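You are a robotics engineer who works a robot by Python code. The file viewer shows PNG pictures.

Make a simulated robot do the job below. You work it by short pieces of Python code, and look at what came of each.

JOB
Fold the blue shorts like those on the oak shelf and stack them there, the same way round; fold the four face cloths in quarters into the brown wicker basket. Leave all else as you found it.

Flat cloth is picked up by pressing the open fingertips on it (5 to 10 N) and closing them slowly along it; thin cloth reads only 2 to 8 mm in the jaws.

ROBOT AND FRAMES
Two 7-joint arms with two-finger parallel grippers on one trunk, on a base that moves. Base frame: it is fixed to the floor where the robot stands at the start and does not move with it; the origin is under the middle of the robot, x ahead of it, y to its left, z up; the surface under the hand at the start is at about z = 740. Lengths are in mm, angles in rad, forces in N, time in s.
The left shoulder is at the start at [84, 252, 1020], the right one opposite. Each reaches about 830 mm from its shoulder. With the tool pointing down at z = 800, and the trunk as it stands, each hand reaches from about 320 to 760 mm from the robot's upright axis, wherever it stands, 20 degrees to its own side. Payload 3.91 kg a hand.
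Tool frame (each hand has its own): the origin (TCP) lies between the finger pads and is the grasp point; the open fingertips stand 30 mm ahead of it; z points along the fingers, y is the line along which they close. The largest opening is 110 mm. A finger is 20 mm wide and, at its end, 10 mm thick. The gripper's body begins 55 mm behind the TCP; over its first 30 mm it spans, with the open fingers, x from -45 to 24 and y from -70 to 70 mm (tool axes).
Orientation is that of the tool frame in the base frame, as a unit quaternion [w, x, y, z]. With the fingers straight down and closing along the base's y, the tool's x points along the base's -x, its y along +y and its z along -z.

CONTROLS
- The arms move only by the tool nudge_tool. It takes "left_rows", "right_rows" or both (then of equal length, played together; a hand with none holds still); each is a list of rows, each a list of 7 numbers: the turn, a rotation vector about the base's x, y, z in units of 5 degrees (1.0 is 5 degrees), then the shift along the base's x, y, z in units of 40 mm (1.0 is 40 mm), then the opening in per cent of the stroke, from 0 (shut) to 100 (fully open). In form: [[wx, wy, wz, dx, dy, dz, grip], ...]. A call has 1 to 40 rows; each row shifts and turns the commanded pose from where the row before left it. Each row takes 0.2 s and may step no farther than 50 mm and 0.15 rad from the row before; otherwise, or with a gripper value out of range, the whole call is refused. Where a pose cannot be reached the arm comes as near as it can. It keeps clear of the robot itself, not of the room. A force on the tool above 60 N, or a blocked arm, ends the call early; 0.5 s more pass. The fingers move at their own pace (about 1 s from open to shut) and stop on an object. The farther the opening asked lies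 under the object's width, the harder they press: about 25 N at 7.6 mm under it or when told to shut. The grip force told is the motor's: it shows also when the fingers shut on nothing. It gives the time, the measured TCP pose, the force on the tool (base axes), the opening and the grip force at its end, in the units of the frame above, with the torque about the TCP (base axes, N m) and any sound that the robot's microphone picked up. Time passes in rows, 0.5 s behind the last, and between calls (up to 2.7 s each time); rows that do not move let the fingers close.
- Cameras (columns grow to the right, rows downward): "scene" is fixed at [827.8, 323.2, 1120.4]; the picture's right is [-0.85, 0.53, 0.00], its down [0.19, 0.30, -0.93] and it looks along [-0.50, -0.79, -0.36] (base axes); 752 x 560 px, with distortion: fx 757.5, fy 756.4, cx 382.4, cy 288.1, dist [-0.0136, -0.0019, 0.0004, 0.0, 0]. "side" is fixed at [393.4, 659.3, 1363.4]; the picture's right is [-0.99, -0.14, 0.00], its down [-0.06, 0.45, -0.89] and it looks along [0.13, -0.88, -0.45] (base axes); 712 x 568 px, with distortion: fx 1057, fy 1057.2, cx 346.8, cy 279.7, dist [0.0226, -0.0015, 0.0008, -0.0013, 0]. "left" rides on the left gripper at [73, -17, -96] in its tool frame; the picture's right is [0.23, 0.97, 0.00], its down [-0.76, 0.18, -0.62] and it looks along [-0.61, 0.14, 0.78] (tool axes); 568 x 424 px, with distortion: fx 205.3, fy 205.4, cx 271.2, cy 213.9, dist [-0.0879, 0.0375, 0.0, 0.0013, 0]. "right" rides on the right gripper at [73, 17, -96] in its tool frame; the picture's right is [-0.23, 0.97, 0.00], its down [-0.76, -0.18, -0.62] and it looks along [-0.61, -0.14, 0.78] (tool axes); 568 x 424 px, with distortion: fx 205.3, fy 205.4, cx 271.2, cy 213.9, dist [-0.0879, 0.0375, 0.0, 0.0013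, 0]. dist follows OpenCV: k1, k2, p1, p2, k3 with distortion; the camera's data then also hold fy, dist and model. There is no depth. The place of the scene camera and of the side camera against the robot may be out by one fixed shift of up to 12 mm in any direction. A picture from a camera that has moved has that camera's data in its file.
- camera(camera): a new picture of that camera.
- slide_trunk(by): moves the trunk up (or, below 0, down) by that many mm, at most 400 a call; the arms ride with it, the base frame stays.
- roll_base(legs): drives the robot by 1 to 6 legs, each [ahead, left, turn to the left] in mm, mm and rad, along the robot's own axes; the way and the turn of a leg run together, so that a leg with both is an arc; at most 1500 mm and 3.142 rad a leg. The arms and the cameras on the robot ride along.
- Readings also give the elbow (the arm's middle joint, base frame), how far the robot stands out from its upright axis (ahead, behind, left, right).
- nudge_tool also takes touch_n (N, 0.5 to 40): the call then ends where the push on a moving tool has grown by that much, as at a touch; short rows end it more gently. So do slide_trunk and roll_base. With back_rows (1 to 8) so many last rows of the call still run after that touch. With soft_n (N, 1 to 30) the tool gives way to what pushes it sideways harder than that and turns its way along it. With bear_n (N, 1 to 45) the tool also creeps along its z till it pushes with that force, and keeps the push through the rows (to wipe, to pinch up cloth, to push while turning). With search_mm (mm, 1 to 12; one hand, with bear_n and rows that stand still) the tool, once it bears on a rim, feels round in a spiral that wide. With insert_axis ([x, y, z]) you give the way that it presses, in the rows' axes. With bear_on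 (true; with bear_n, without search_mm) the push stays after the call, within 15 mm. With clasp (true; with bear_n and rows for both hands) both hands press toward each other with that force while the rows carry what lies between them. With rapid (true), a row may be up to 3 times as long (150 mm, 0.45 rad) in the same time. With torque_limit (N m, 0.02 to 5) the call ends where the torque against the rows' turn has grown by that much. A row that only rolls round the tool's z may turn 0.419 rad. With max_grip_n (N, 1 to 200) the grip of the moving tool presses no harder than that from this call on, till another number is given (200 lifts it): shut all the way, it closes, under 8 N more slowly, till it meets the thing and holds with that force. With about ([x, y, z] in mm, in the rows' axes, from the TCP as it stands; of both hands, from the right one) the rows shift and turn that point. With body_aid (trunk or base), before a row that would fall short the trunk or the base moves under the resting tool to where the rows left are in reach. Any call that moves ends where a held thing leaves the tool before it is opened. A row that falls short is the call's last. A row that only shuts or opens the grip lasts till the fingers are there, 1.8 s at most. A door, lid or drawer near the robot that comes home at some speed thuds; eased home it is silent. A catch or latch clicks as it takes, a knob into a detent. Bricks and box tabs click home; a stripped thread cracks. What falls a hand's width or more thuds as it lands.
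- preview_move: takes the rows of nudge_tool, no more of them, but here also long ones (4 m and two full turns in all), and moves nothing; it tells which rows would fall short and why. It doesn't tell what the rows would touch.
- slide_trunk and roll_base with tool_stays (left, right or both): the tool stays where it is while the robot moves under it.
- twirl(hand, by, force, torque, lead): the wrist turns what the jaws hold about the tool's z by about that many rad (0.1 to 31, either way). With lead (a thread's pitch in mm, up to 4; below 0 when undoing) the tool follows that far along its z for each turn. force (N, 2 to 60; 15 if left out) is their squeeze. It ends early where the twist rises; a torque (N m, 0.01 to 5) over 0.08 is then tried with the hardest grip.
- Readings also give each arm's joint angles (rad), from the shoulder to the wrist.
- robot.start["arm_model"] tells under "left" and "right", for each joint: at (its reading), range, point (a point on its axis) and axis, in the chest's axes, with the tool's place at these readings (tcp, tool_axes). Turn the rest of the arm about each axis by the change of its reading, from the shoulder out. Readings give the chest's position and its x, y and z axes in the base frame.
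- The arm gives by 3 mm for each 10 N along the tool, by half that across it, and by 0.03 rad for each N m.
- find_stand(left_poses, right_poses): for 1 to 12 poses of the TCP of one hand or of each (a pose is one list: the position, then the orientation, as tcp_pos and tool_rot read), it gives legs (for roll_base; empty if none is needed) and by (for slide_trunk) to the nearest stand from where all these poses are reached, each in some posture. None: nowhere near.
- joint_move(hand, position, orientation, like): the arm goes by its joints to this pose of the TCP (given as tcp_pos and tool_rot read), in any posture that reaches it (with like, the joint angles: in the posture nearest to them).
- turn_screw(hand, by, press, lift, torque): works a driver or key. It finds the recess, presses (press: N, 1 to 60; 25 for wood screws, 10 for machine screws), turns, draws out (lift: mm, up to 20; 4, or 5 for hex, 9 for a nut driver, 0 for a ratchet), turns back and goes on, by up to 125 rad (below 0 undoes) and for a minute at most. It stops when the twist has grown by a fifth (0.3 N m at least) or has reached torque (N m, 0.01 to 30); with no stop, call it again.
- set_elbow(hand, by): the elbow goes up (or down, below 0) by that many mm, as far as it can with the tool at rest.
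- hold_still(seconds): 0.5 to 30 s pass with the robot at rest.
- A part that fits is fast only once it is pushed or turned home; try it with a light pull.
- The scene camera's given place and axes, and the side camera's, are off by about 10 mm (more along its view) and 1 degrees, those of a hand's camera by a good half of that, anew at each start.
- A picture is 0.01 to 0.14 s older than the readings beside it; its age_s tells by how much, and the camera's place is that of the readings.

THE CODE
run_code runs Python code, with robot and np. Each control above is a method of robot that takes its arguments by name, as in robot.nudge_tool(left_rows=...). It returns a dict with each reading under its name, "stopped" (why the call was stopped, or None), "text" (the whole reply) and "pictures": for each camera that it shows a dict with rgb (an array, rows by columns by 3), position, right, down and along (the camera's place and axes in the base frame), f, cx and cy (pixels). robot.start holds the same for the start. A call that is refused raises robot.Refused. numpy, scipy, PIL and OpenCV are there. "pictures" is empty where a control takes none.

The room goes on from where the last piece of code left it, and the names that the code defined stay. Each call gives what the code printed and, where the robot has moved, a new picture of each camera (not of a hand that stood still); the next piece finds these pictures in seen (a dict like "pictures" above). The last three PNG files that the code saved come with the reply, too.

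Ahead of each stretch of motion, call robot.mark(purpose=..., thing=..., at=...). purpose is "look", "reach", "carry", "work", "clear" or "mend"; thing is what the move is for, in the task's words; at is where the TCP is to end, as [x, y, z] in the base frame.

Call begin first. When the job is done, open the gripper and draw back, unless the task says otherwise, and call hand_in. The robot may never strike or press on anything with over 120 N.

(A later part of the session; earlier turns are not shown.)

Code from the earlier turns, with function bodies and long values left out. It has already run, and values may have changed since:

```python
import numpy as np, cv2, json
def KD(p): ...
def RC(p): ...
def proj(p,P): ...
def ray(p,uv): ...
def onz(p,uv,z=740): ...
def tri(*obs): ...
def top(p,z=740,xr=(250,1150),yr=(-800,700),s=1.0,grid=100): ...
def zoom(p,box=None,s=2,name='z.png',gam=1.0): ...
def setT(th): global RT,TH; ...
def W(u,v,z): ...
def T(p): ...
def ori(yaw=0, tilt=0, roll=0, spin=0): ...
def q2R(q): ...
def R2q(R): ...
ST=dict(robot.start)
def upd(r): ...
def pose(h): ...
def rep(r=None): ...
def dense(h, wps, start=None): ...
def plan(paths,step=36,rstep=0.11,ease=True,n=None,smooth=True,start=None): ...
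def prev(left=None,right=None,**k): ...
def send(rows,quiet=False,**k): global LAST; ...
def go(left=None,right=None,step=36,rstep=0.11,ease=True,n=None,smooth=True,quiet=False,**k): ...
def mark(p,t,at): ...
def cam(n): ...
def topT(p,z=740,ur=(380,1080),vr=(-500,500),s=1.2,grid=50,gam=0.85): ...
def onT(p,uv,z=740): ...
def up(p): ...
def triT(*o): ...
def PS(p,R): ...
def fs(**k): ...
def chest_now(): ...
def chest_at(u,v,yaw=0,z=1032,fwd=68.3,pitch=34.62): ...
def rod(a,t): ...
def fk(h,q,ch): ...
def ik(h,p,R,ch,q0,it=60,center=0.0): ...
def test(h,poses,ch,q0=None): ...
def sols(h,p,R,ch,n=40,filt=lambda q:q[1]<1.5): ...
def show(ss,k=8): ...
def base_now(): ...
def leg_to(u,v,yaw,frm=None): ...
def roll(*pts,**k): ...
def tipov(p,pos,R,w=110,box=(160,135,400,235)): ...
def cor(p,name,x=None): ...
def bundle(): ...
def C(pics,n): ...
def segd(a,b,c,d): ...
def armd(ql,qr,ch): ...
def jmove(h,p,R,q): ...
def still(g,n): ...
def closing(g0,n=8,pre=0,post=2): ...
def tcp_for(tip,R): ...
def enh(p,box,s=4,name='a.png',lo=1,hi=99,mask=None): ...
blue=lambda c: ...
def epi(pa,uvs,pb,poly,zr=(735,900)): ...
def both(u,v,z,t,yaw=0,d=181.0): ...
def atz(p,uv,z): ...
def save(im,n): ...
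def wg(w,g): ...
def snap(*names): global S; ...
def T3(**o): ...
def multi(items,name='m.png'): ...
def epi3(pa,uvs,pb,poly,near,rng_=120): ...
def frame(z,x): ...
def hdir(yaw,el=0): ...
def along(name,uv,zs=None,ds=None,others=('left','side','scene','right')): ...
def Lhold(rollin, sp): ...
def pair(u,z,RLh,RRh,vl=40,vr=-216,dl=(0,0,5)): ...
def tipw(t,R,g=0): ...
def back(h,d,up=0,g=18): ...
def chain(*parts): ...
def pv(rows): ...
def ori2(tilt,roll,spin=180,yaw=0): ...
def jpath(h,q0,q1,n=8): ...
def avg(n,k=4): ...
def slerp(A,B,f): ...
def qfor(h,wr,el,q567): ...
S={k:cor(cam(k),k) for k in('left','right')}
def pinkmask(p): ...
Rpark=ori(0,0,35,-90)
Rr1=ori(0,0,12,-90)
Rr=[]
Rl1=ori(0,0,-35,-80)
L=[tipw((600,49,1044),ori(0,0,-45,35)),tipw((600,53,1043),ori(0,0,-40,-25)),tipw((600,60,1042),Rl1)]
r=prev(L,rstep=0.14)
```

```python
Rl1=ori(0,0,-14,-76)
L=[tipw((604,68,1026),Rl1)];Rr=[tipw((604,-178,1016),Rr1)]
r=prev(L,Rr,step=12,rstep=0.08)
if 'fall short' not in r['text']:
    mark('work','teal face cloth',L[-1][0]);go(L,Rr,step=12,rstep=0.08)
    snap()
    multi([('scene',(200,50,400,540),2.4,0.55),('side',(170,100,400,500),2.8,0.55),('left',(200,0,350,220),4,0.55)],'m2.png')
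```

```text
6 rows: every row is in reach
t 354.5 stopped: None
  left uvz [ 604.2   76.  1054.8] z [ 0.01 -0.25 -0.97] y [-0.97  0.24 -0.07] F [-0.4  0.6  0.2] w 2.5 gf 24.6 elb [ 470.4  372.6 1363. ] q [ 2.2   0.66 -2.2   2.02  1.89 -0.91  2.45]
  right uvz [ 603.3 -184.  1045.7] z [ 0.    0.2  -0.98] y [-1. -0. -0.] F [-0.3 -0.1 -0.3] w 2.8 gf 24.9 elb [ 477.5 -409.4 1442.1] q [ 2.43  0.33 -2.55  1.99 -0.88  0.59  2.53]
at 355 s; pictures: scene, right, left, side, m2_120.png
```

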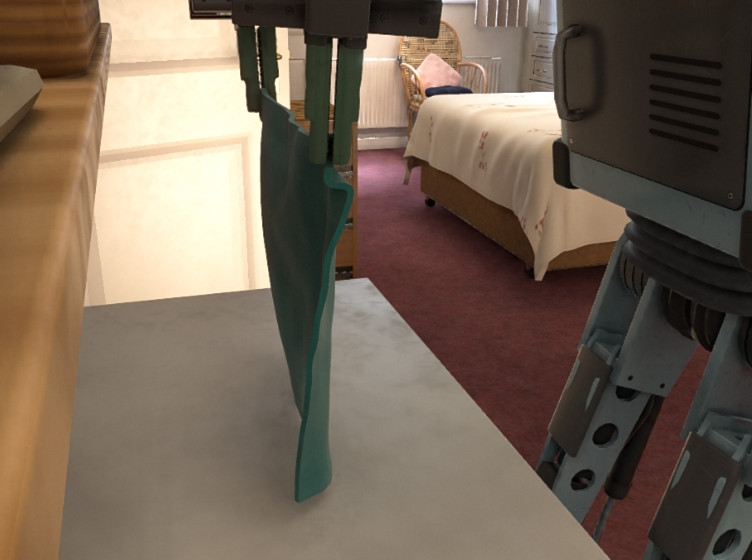

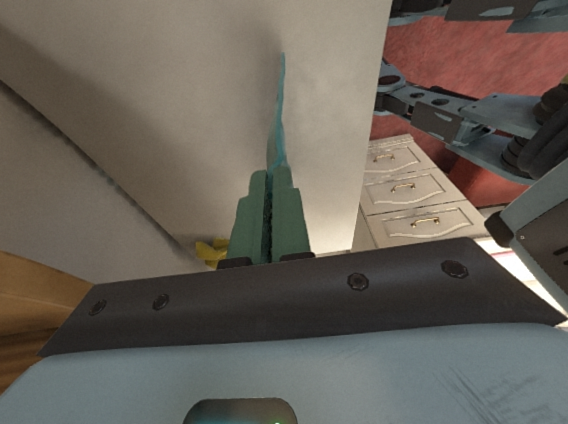

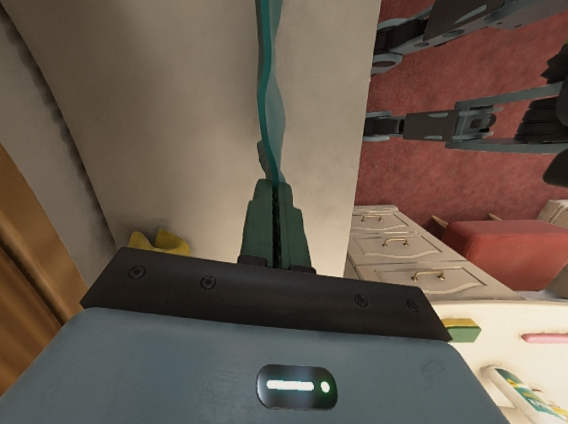

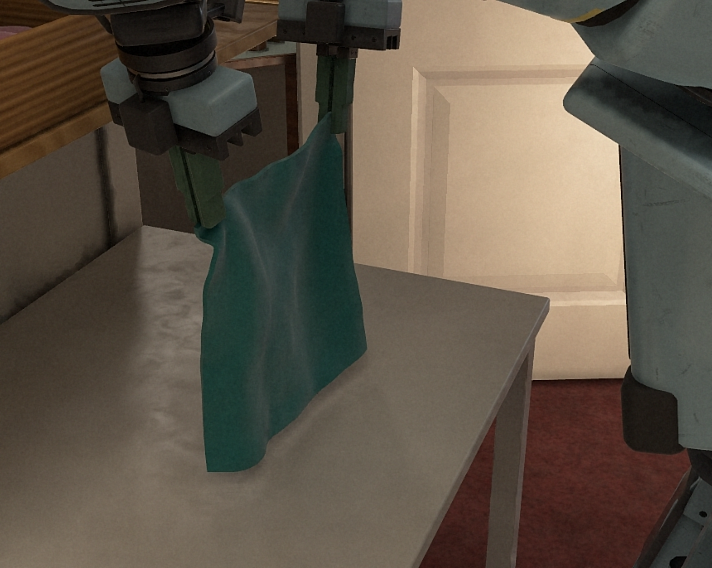

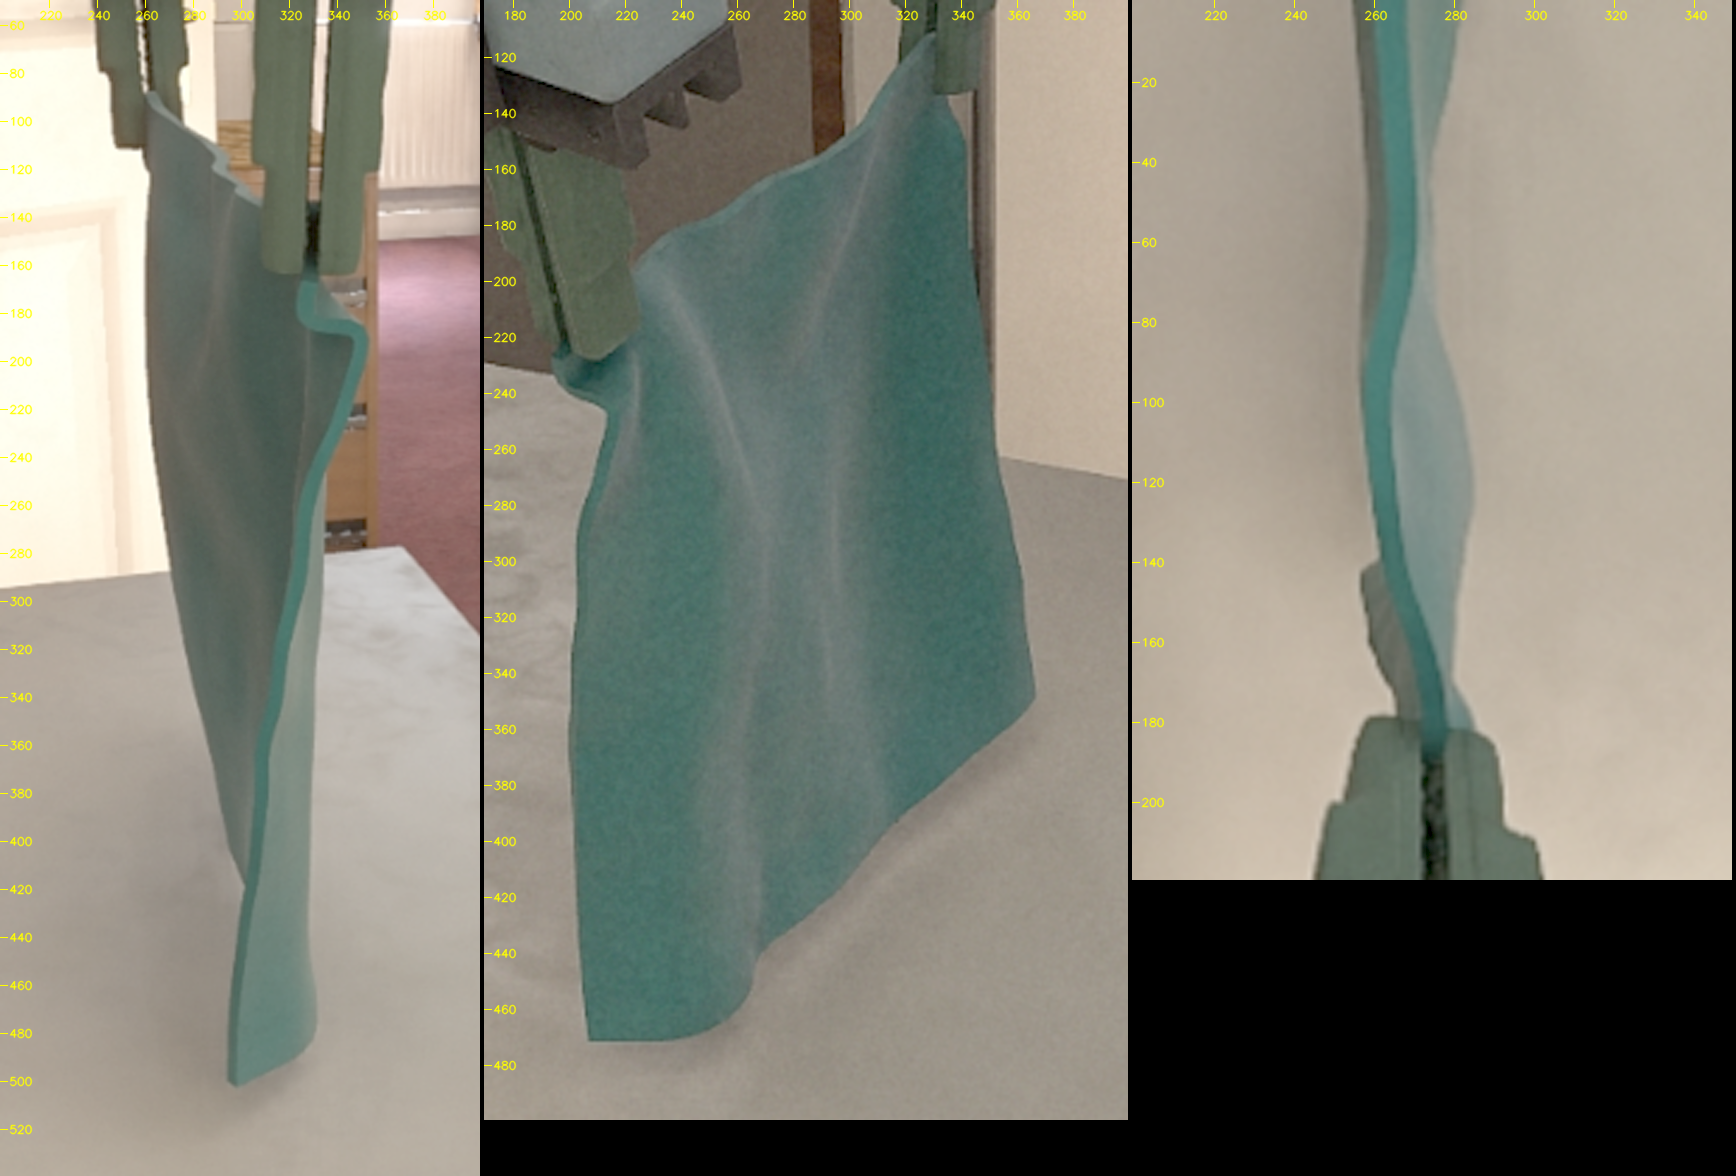

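```python
T3(scene=(297,501),side=(207,471));T3(side=(366,349),right=(283,53));T3(scene=(327,180),side=(197,234));T3(scene=(349,188),side=(212,246))
path=[(606,1004),(600,988),(540,936),(462,871)]
L=[tipw((u,74,z+12),Rl1) for u,z in path];Rr=[tipw((u,-181,z),Rr1) for u,z in path]
Rl2=ori(0,-34,-14,-80);Rr2_=ori(0,-38,10,-90)
path2=[(500,858,.3),(545,826,.65),(575,790,.9),(588,757,1)]
L2=[tipw((u+12*f,74,z+12-11*f),slerp(Rl1,Rl2,f)) for u,z,f in path2];Rr2=[tipw((u,-181,z),slerp(Rr1,Rr2_,f)) for u,z,f in path2]
test('right',[w[:2] for w in Rr+Rr2],chest_now());test('left',[w[:2] for w in L+L2],chest_now())
pv(chain((L,Rr,dict(step=22)),(L2,Rr2,dict(step=20))))
```

```text
[628.2  59.1 762.4] [0.3, 0.3]
[ 574.5 -198.5  761.9] [1.2, 1.2]
[ 607.8   80.7 1012.2] [1.8, 1.8]
[ 594.1   82.5 1005.9] [0.9, 0.9]
right [ 606.  -187.2 1033.3] err 0.0 0.0 q [ 2.39  0.35 -2.54  1.98 -0.94  0.59  2.56] elbow [ 484. -417. 1429.] wrist [ 606. -227. 1219.]
right [ 600.  -187.2 1017.3] err 0.0 0.0 q [ 2.35  0.36 -2.54  2.   -1.02  0.57  2.62] elbow [ 490. -418. 1419.] wrist [ 600. -227. 1203.]
right [ 540.  -187.2  965.3] err 5.7 0.032 q [ 2.24  0.38 -2.54  2.15 -1.41  0.49  2.97] elbow [ 504. -426. 1387.] wrist [ 549. -228. 1154.]
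right [ 462.  -187.2  900.3] err 0.0 0.0 q [ 0.81  0.75 -1.23  2.32 -2.23  1.54  2.97] elbow [ 386. -524. 1052.] wrist [ 462. -227. 1086.]
right [ 505.8 -186.9  886.8] err 0.0 0.0 q [ 0.89  0.67 -1.19  2.04 -1.96  1.56  2.81] elbow [ 412. -504. 1055.] wrist [ 543. -224. 1069.]
right [ 557.3 -186.6  852.8] err 0.0 0.0 q [ 0.96  0.52 -1.19  1.61 -1.76  1.62  2.58] elbow [ 442. -461. 1051.] wrist [ 635. -222. 1022.]
right [ 591.6 -186.3  814.4] err 0.0 0.0 q [ 1.    0.36 -1.21  1.17 -1.68  1.68  2.36] elbow [ 465. -408. 1048.] wrist [ 697. -220.  969.]
right [ 606.2 -186.2  780.3] err 0.0 0.0 q [ 1.02  0.22 -1.23  0.84 -1.68  1.69  2.19] elbow [ 476. -363. 1047.] wrist [ 721. -219.  928.]
left [ 606.    81.3 1045.1] err 0.0 0.0 q [ 2.18  0.67 -2.21  2.01  1.88 -0.9   2.44] elbow [ 472.  374. 1358.] wrist [ 606.  127. 1230.]
left [ 600.    81.3 1029.1] err 0.0 0.0 q [ 2.16  0.66 -2.23  2.03  1.84 -0.86  2.47] elbow [ 475.  373. 1352.] wrist [ 600.  127. 1214.]
left [540.   81.3 977.1] err 0.0 0.0 q [ 2.12  0.65 -2.36  2.21  1.56 -0.71  2.75] elbow [ 480.  371. 1341.] wrist [ 540.  127. 1162.]
left [462.   81.3 912.1] err 0.0 0.0 q [ 1.38  0.89 -1.82  2.37  1.05 -1.14  2.88] elbow [ 432.  426. 1168.] wrist [ 462.  127. 1096.]
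left [508.8  81.1 895.4] err 0.0 0.0 q [ 1.42  0.81 -1.8   2.09  1.4  -1.11  2.64] elbow [ 453.  407. 1171.] wrist [ 541.  126. 1077.]
left [563.8  81.1 857.9] err 0.0 0.0 q [ 1.38  0.65 -1.77  1.66  1.72 -1.19  2.33] elbow [ 479.  364. 1151.] wrist [ 633.  126. 1029.]
left [600.6  81.2 817.2] err 0.0 0.0 q [ 1.3   0.48 -1.75  1.24  1.89 -1.32  2.1 ] elbow [ 496.  313. 1121.] wrist [694. 127. 976.]
left [616.3  81.3 782.1] err 0.0 0.0 q [ 1.24  0.34 -1.75  0.94  1.94 -1.39  1.95] elbow [ 499.  270. 1097.] wrist [719. 127. 935.]
23 rows: every row is in reach
at 355 s; pictures: scene, side
```

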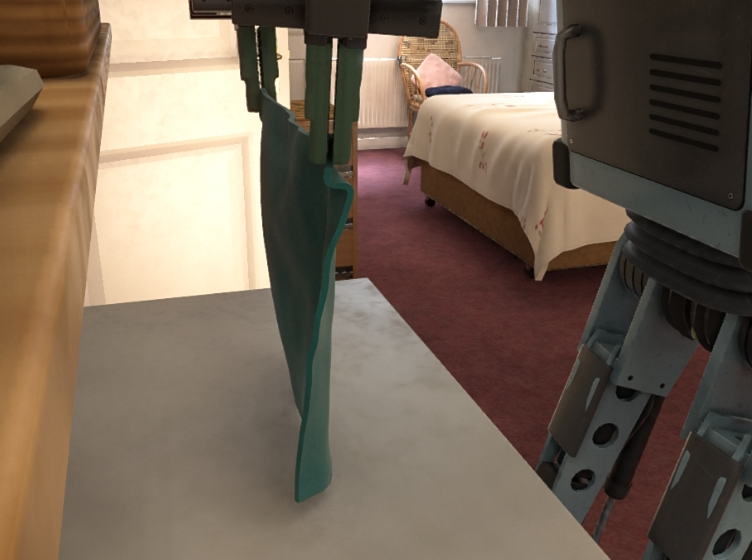

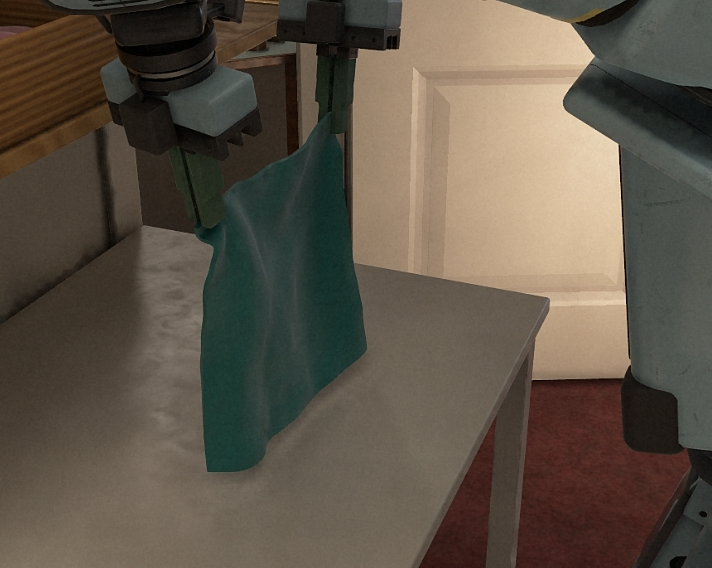

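```python
path=[(616,1003,0),(610,988,0),(572,975,.4),(518,926,.8),(460,870,1)]
RlA=ori(0,0,-14,-66);RrA=ori(0,0,12,-78)
L=[tipw((u,74,z+11),slerp(Rl1,RlA,f)) for u,z,f in path];Rr=[tipw((u,-181,z),slerp(Rr1,RrA,f)) for u,z,f in path]
r=prev(L,Rr,step=20)
if 'fall short' not in r['text']:
    mark('work','teal face cloth',Rr[-1][0]);go(L,Rr,step=20)
    snap()
    save(np.hstack([topT(S[k],741,(420,700),(-260,140),2.2,50) for k in('left','scene')]),'t.png')
```

```text
13 rows: every row is in reach
t 359.8 stopped: None
  left uvz [460.   81.3 910.9] z [-0.01 -0.24 -0.97] y [-0.91  0.39 -0.09] F [-0.  -0.3  0.4] w 2.5 gf 25.2 elb [ 455.3  414.1 1210. ] q [ 1.6   0.83 -2.07  2.37  1.05 -0.99  2.8 ]
  right uvz [ 460.3 -186.9  899.6] z [ 0.    0.21 -0.98] y [-0.98  0.2   0.04] F [-0.3  1.  -0.7] w 2.9 gf 24.8 elb [ 338.  -497.2 1000. ] q [ 0.53  0.64 -0.93  2.32 -2.33  1.72  3.01]
at 360 s; pictures: scene, right, left, side, t_121.png
```

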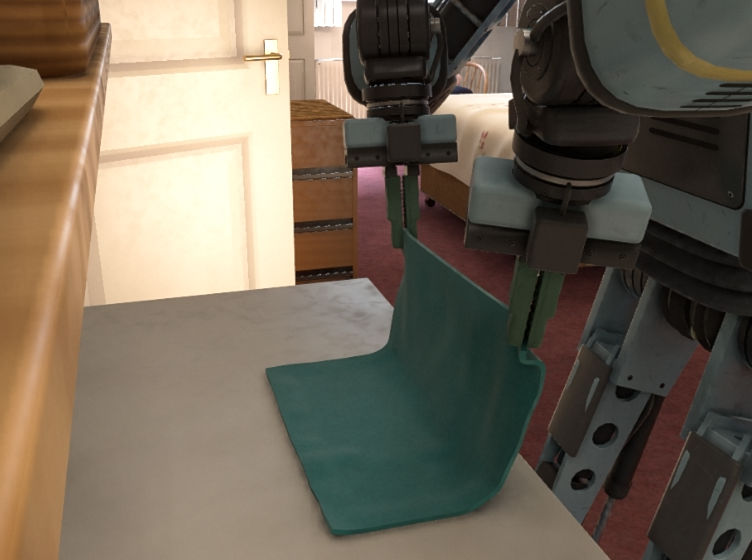

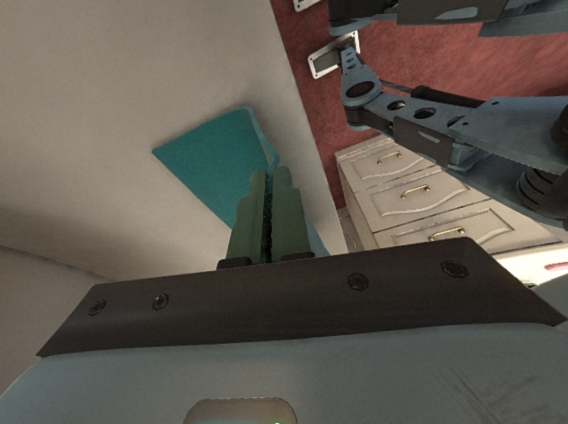

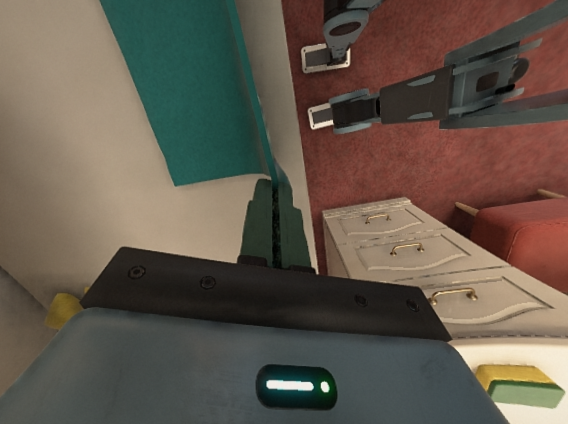

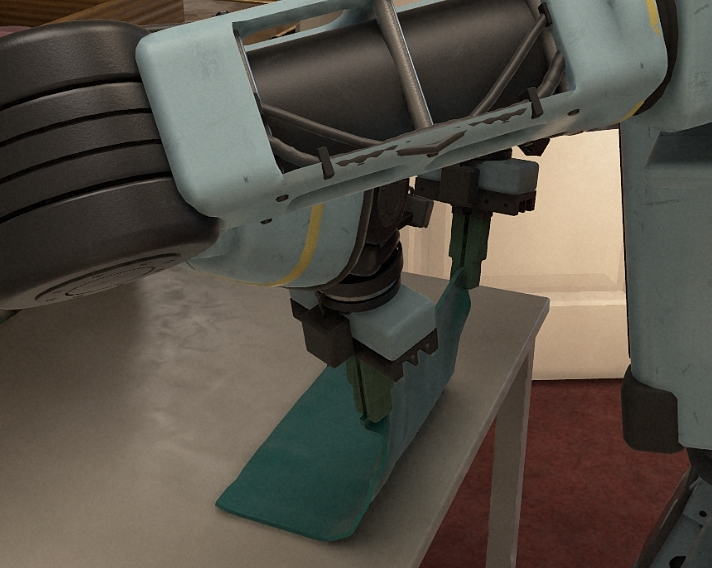

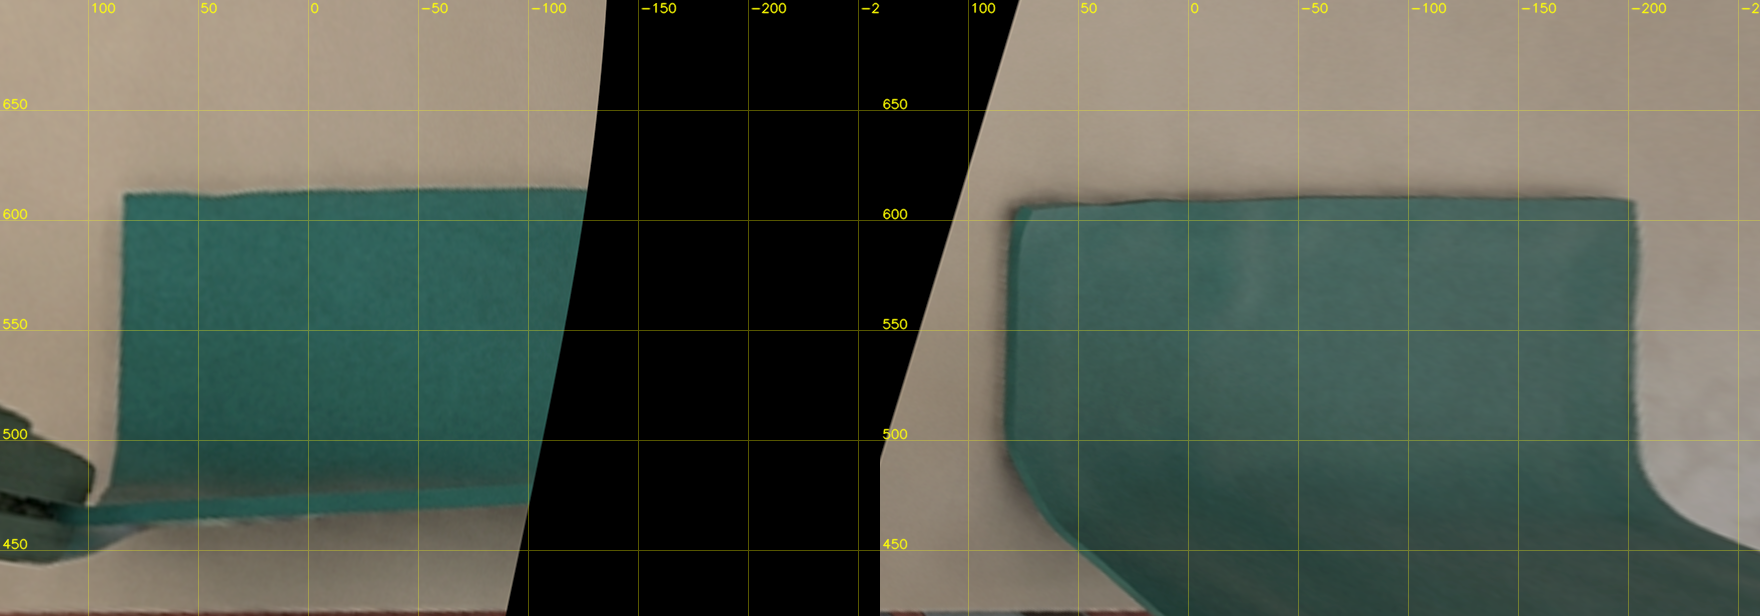

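```python
Rl2=ori(0,-34,-14,-82);Rr2_=ori(0,-38,10,-86)
path2=[(499,857,.3),(543,825,.65),(573,790,.9),(586,757,1)]
L2=[tipw((u+10*f,74,z+11-10*f),slerp(RlA,Rl2,f)) for u,z,f in path2];Rr2=[tipw((u,-181,z),slerp(RrA,Rr2_,f)) for u,z,f in path2]
r=prev(L2,Rr2,step=20)
if 'fall short' not in r['text']:
    mark('work','teal face cloth',Rr2[-1][0]);go(L2,Rr2,step=20)
    snap()
    multi([('left',(100,0,450,300),2.5,0.7),('right',(100,0,450,300),2.5,0.7)],'m.png')
    save(np.hstack([topT(S[k],744,(420,700),(-260,140),2.2,50) for k in('left','right')]),'t.png')
```

```text
12 rows: every row is in reach
t 363.1 stopped: None
  left uvz [611.5  80.8 781.6] z [-0.54 -0.24 -0.81] y [-0.84  0.14  0.52] F [-0.9  2.2  0.8] w 2.5 gf 25.6 elb [ 504.5  270.9 1109.7] q [ 1.29  0.34 -1.88  0.96  2.04 -1.32  1.98]
  right uvz [ 605.  -186.3  780.8] z [-0.61  0.17 -0.78] y [-0.78  0.07  0.62] F [-0.4  0.2  0.1] w 2.8 gf 25.2 elb [ 462.8 -354.6 1032.1] q [ 0.94  0.19 -1.03  0.84 -1.86  1.77  2.24]
at 363 s; pictures: scene, right, left, side, m_122.png, t_123.png
```

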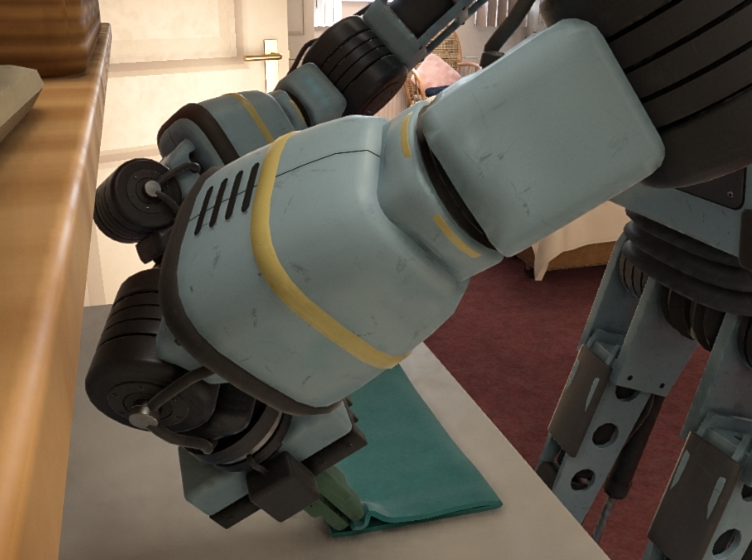

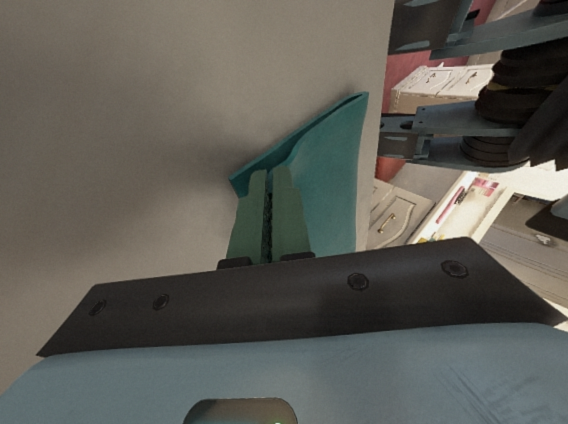

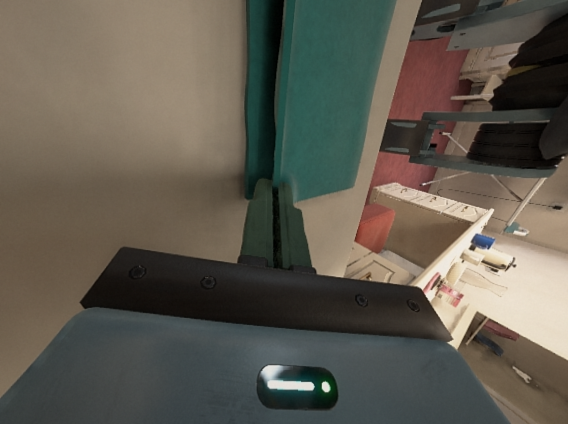

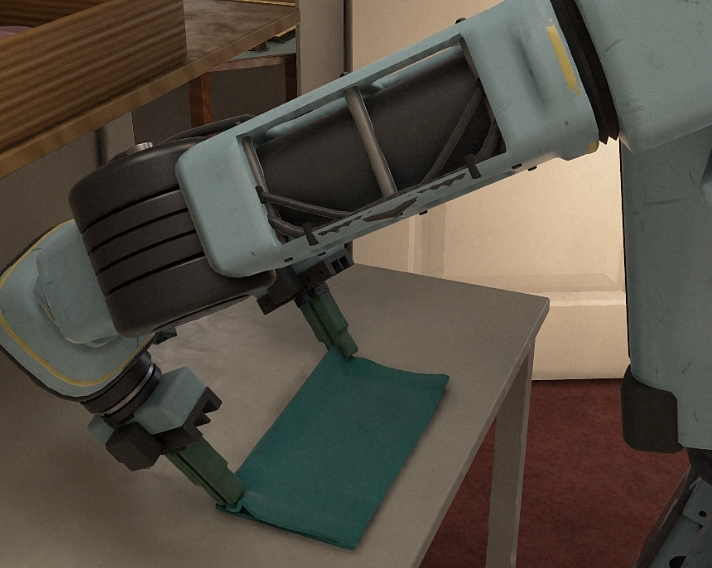

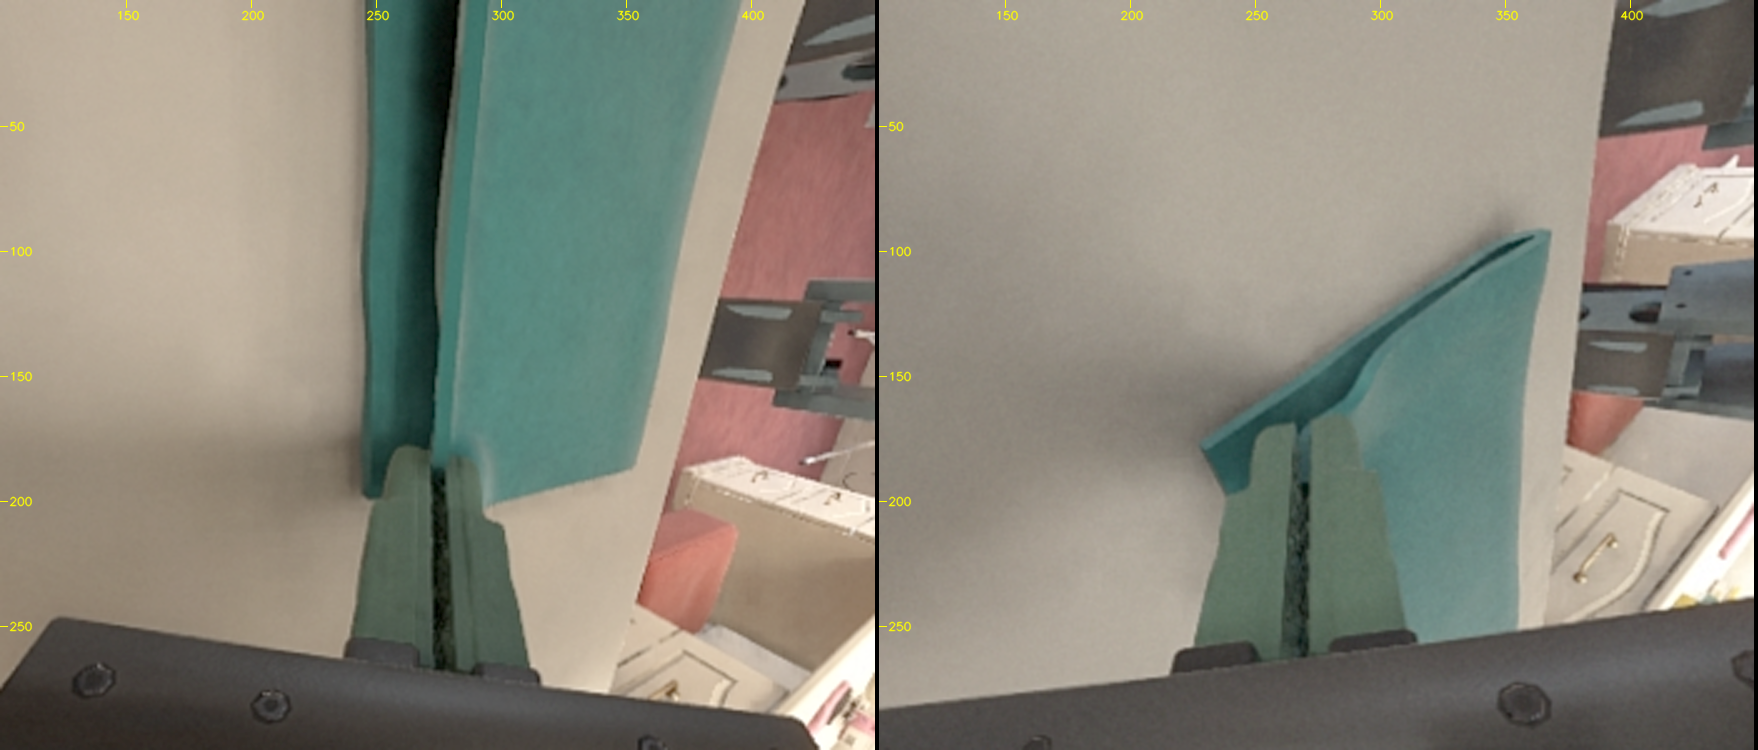

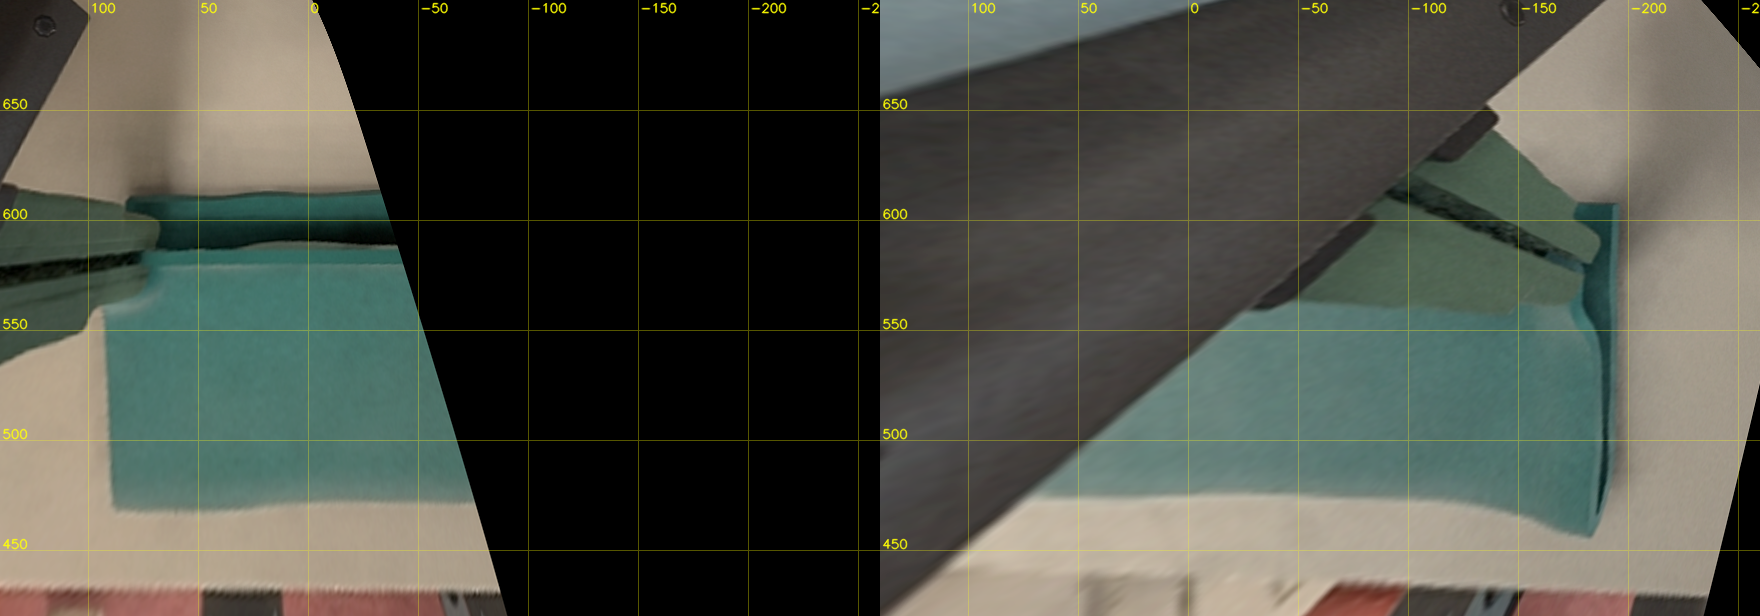

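```python
pl,Rl=pose('left');pr_,Rr_=pose('right')
parts=[([(pl+[0,0,1],Rl,14)],[(pr_+[0,0,1],Rr_,14)],dict(n=2,ease=False)),
       ([back('left',40,2,18)],[back('right',40,2,18)],dict(n=3,ease=False)),
       ([tipw((600,100,860),ori(0,-15,-12,-45),45)],[tipw((590,-270,870),slerp(Rr_,Rpark,0.6),40),(W(561,-370,950),Rpark,50)],dict(step=40,rstep=0.14))]
rows=chain(*parts)
mark('clear','teal face cloth',parts[-1][0][-1][0])
if pv(rows): send(rows)
snap()
save(np.hstack([topT(S[k],745,(420,700),(-260,140),2.2,50) for k in('left','scene')]),'t.png')
Rp=ori(0,30,0,180)
q1=test('left',[tipw((552,55,830),Rp)[:2]],chest_now(),q0=[1.3,0.6,-1.8,2.0,0.6,-1.2,-1.6]);jp=jpath('left',np.array(ST['left_joint angles']),q1,6)
```

```text
13 rows: every row is in reach
t 366.6 stopped: None
  left uvz [608.3 106.4 888.4] z [-0.25 -0.2  -0.95] y [-0.72  0.69  0.04] F [-0.6  1.6  0.7] w 50.5 gf 0.1 elb [ 488.6  370.1 1196.1] q [ 1.55  0.67 -1.89  1.65  1.75 -1.14  1.7 ]
  right uvz [ 560.7 -369.6  950. ] z [-0.    0.57 -0.82] y [-1.  0.  0.] F [-0.1 -0.  -0.1] w 55.9 gf 0.0 elb [ 282.4 -611.1 1106.8] q [ 0.4   1.11 -0.42  1.96 -1.5   1.31  2.04]
left [537.  55. 856.] err 0.0 0.0 q [ 1.2   0.61 -1.87  2.18  0.34 -1.47 -1.35] elbow [ 462.  352. 1101.] wrist [ 442.   55. 1021.]
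[608.1 106.  888.5] [600.5  99.9 860.1] elb [ 489.  370. 1196.]
[585.6 112.2 863.1] [579.7 110.5 833.8] elb [ 487.  367. 1180.]
[570.  113.6 845.4] [567.1 115.1 815.6] elb [ 484.  364. 1164.]
[559.4 108.4 835.4] [560.6 111.6 805.6] elb [ 480.  361. 1148.]
[551.7  96.1 833.4] [557.5  99.6 804.2] elb [ 475.  358. 1132.]
[544.9  77.6 840.1] [555.4  79.9 812.1] elb [ 469.  355. 1116.]
[537.  55. 856.] [552.  55. 830.] elb [ 462.  352. 1101.]
at 367 s; pictures: scene, right, left, side, t_124.png
```

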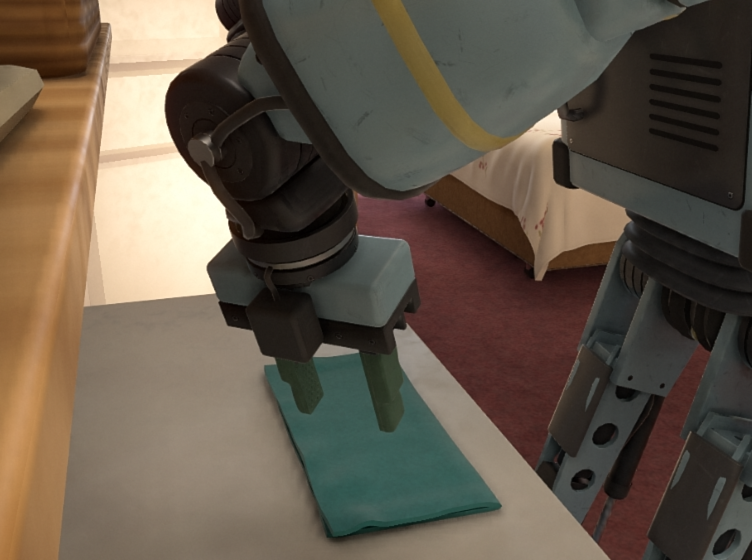

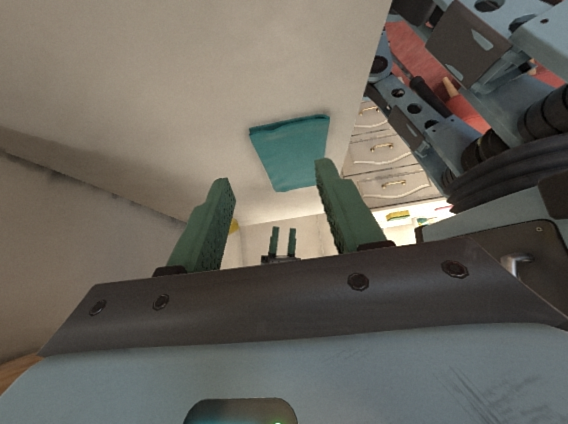

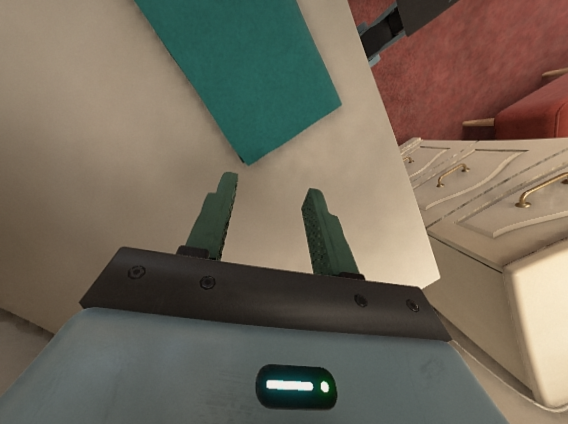

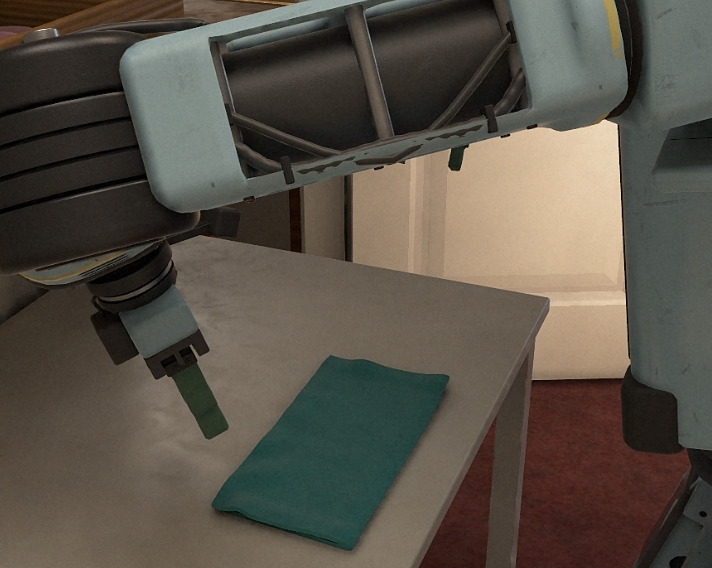

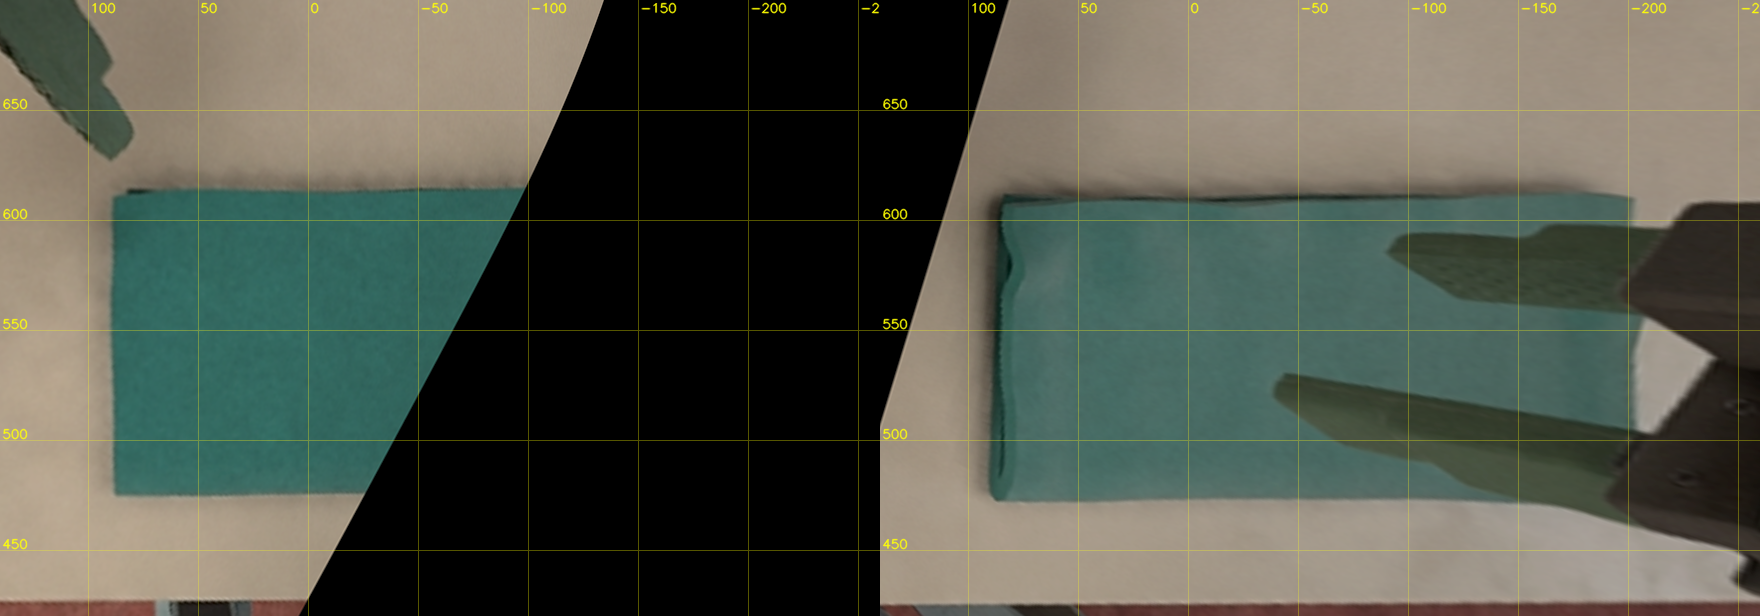

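```python
w=tipw((548,53,822),Rp)
q1=test('left',[w[:2]],chest_now(),q0=q1)
mark('reach','teal face cloth',tipw((547,53,756),Rp)[0]);jmove('left',w[0],w[1],q1)
snap('left')
save(topT(S['left'],746,(420,700),(-260,140),3,50),'t.png')
```

```text
left [533.  53. 848.] err 0.0 0.0 q [ 1.18  0.6  -1.88  2.17  0.32 -1.47 -1.34] elbow [ 461.  350. 1095.] wrist [ 438.   53. 1013.]
t 371.2 stopped: None
  left uvz [532.5  52.8 847.8] z [ 0.5   0.   -0.87] y [-0. -1. -0.] F [ 0.  -0.4 -0.4] w 50.5 gf 0.1 elb [ 458.   349.5 1092.8] q [ 1.17  0.6  -1.87  2.16  0.31 -1.47 -1.35]
  right uvz [ 560.7 -369.6  949.8] z [-0.    0.57 -0.82] y [-1. -0.  0.] F [-0.1 -0.  -0.2] w 55.9 gf 0.0 elb [ 282.4 -611.1 1106.8] q [ 0.4   1.11 -0.42  1.96 -1.5   1.31  2.04]
at 371 s; pictures: scene, left, side, t_125.png
```

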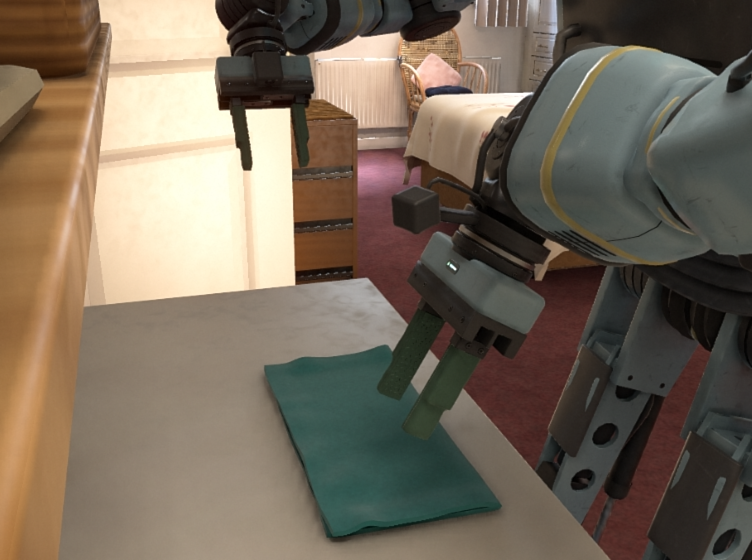

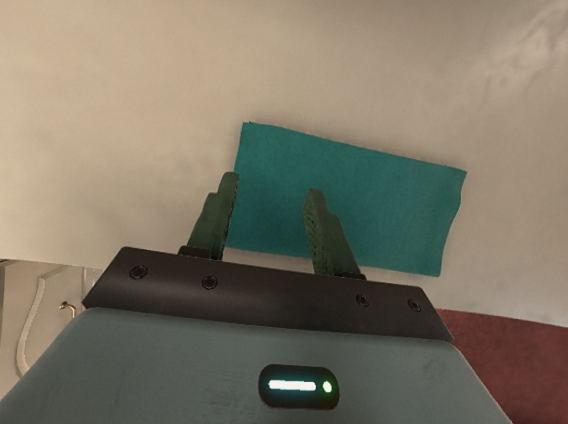

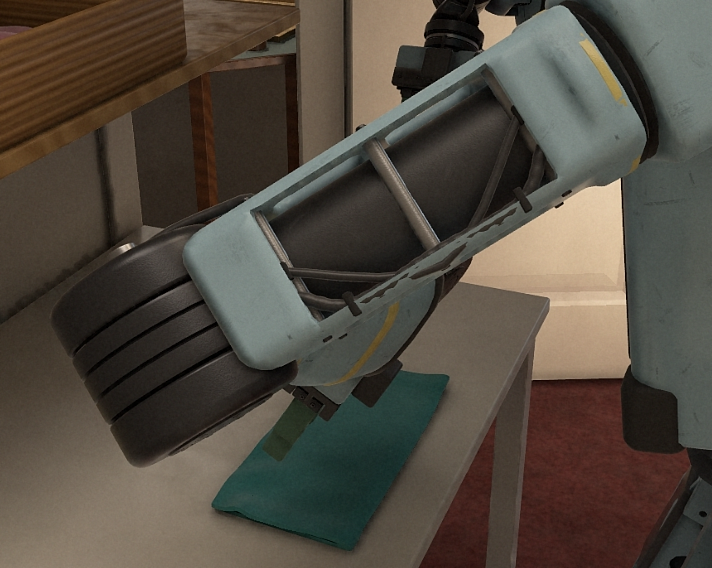

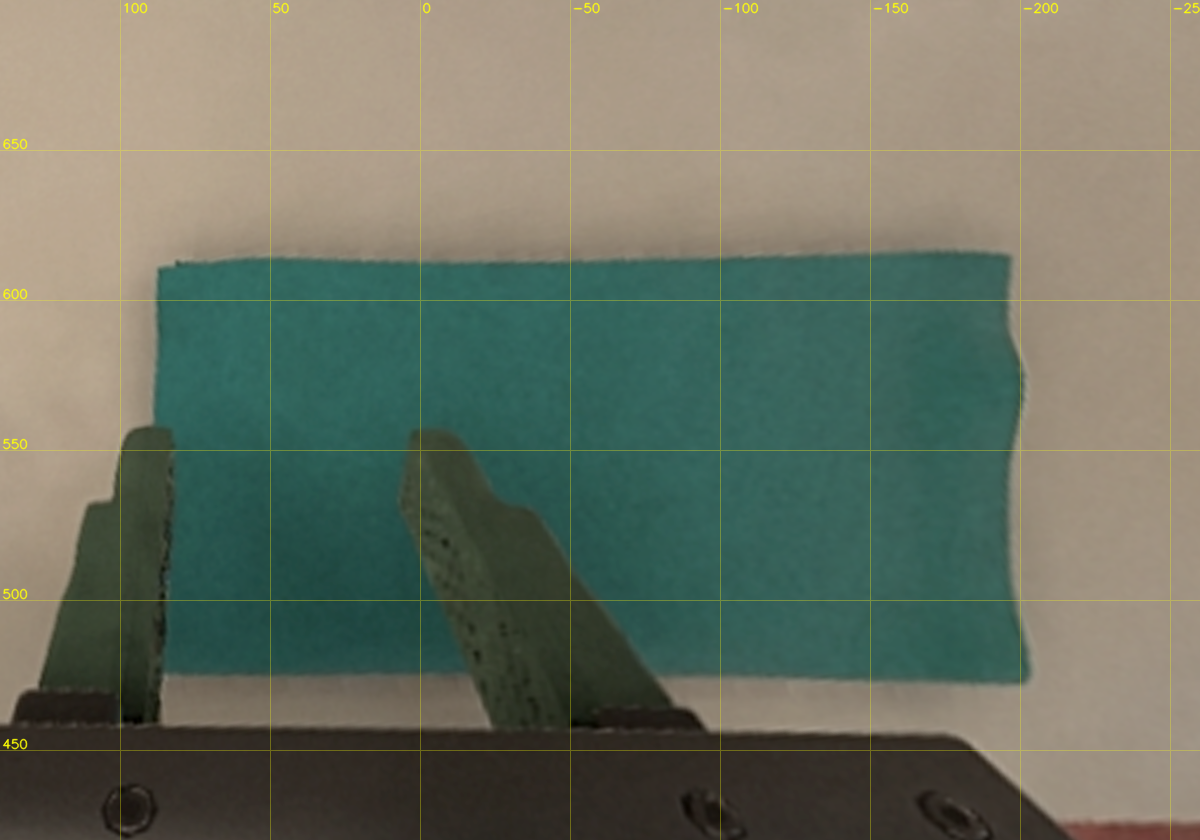

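```python
L=[tipw((550,49,756),Rp,44)]
mark('reach','teal face cloth',L[-1][0])
go(L,step=24,quiet=True)
send({'left_rows':still(44,3)+closing(44,7)},bear_n=7)
snap('left','side','scene')
multi([('left',(150,60,420,300),2.5,0.7),('scene',(230,330,540,560),2.2,0.7),('side',(180,330,470,568),2.2,0.6)],'m.png')
```

```text
t 376.5 stopped: None
  left uvz [539.2  48.6 778.3] z [ 0.51 -0.   -0.86] y [ 0.01 -1.    0.01] F [-1.2 -1.2  6.8] w 5.0 gf 16.4 elb [ 446.7  333.2 1061.9] q [ 1.06  0.54 -1.91  1.95  0.2  -1.32 -1.32]
  right uvz [ 560.3 -369.7  949.9] z [-0.    0.57 -0.82] y [-1. -0.  0.] F [-0.2 -0.1 -0.2] w 55.9 gf 0.1 elb [ 282.4 -611.1 1106.8] q [ 0.4   1.11 -0.42  1.96 -1.5   1.31  2.04]
at 377 s; pictures: scene, left, side, m_126.png
```

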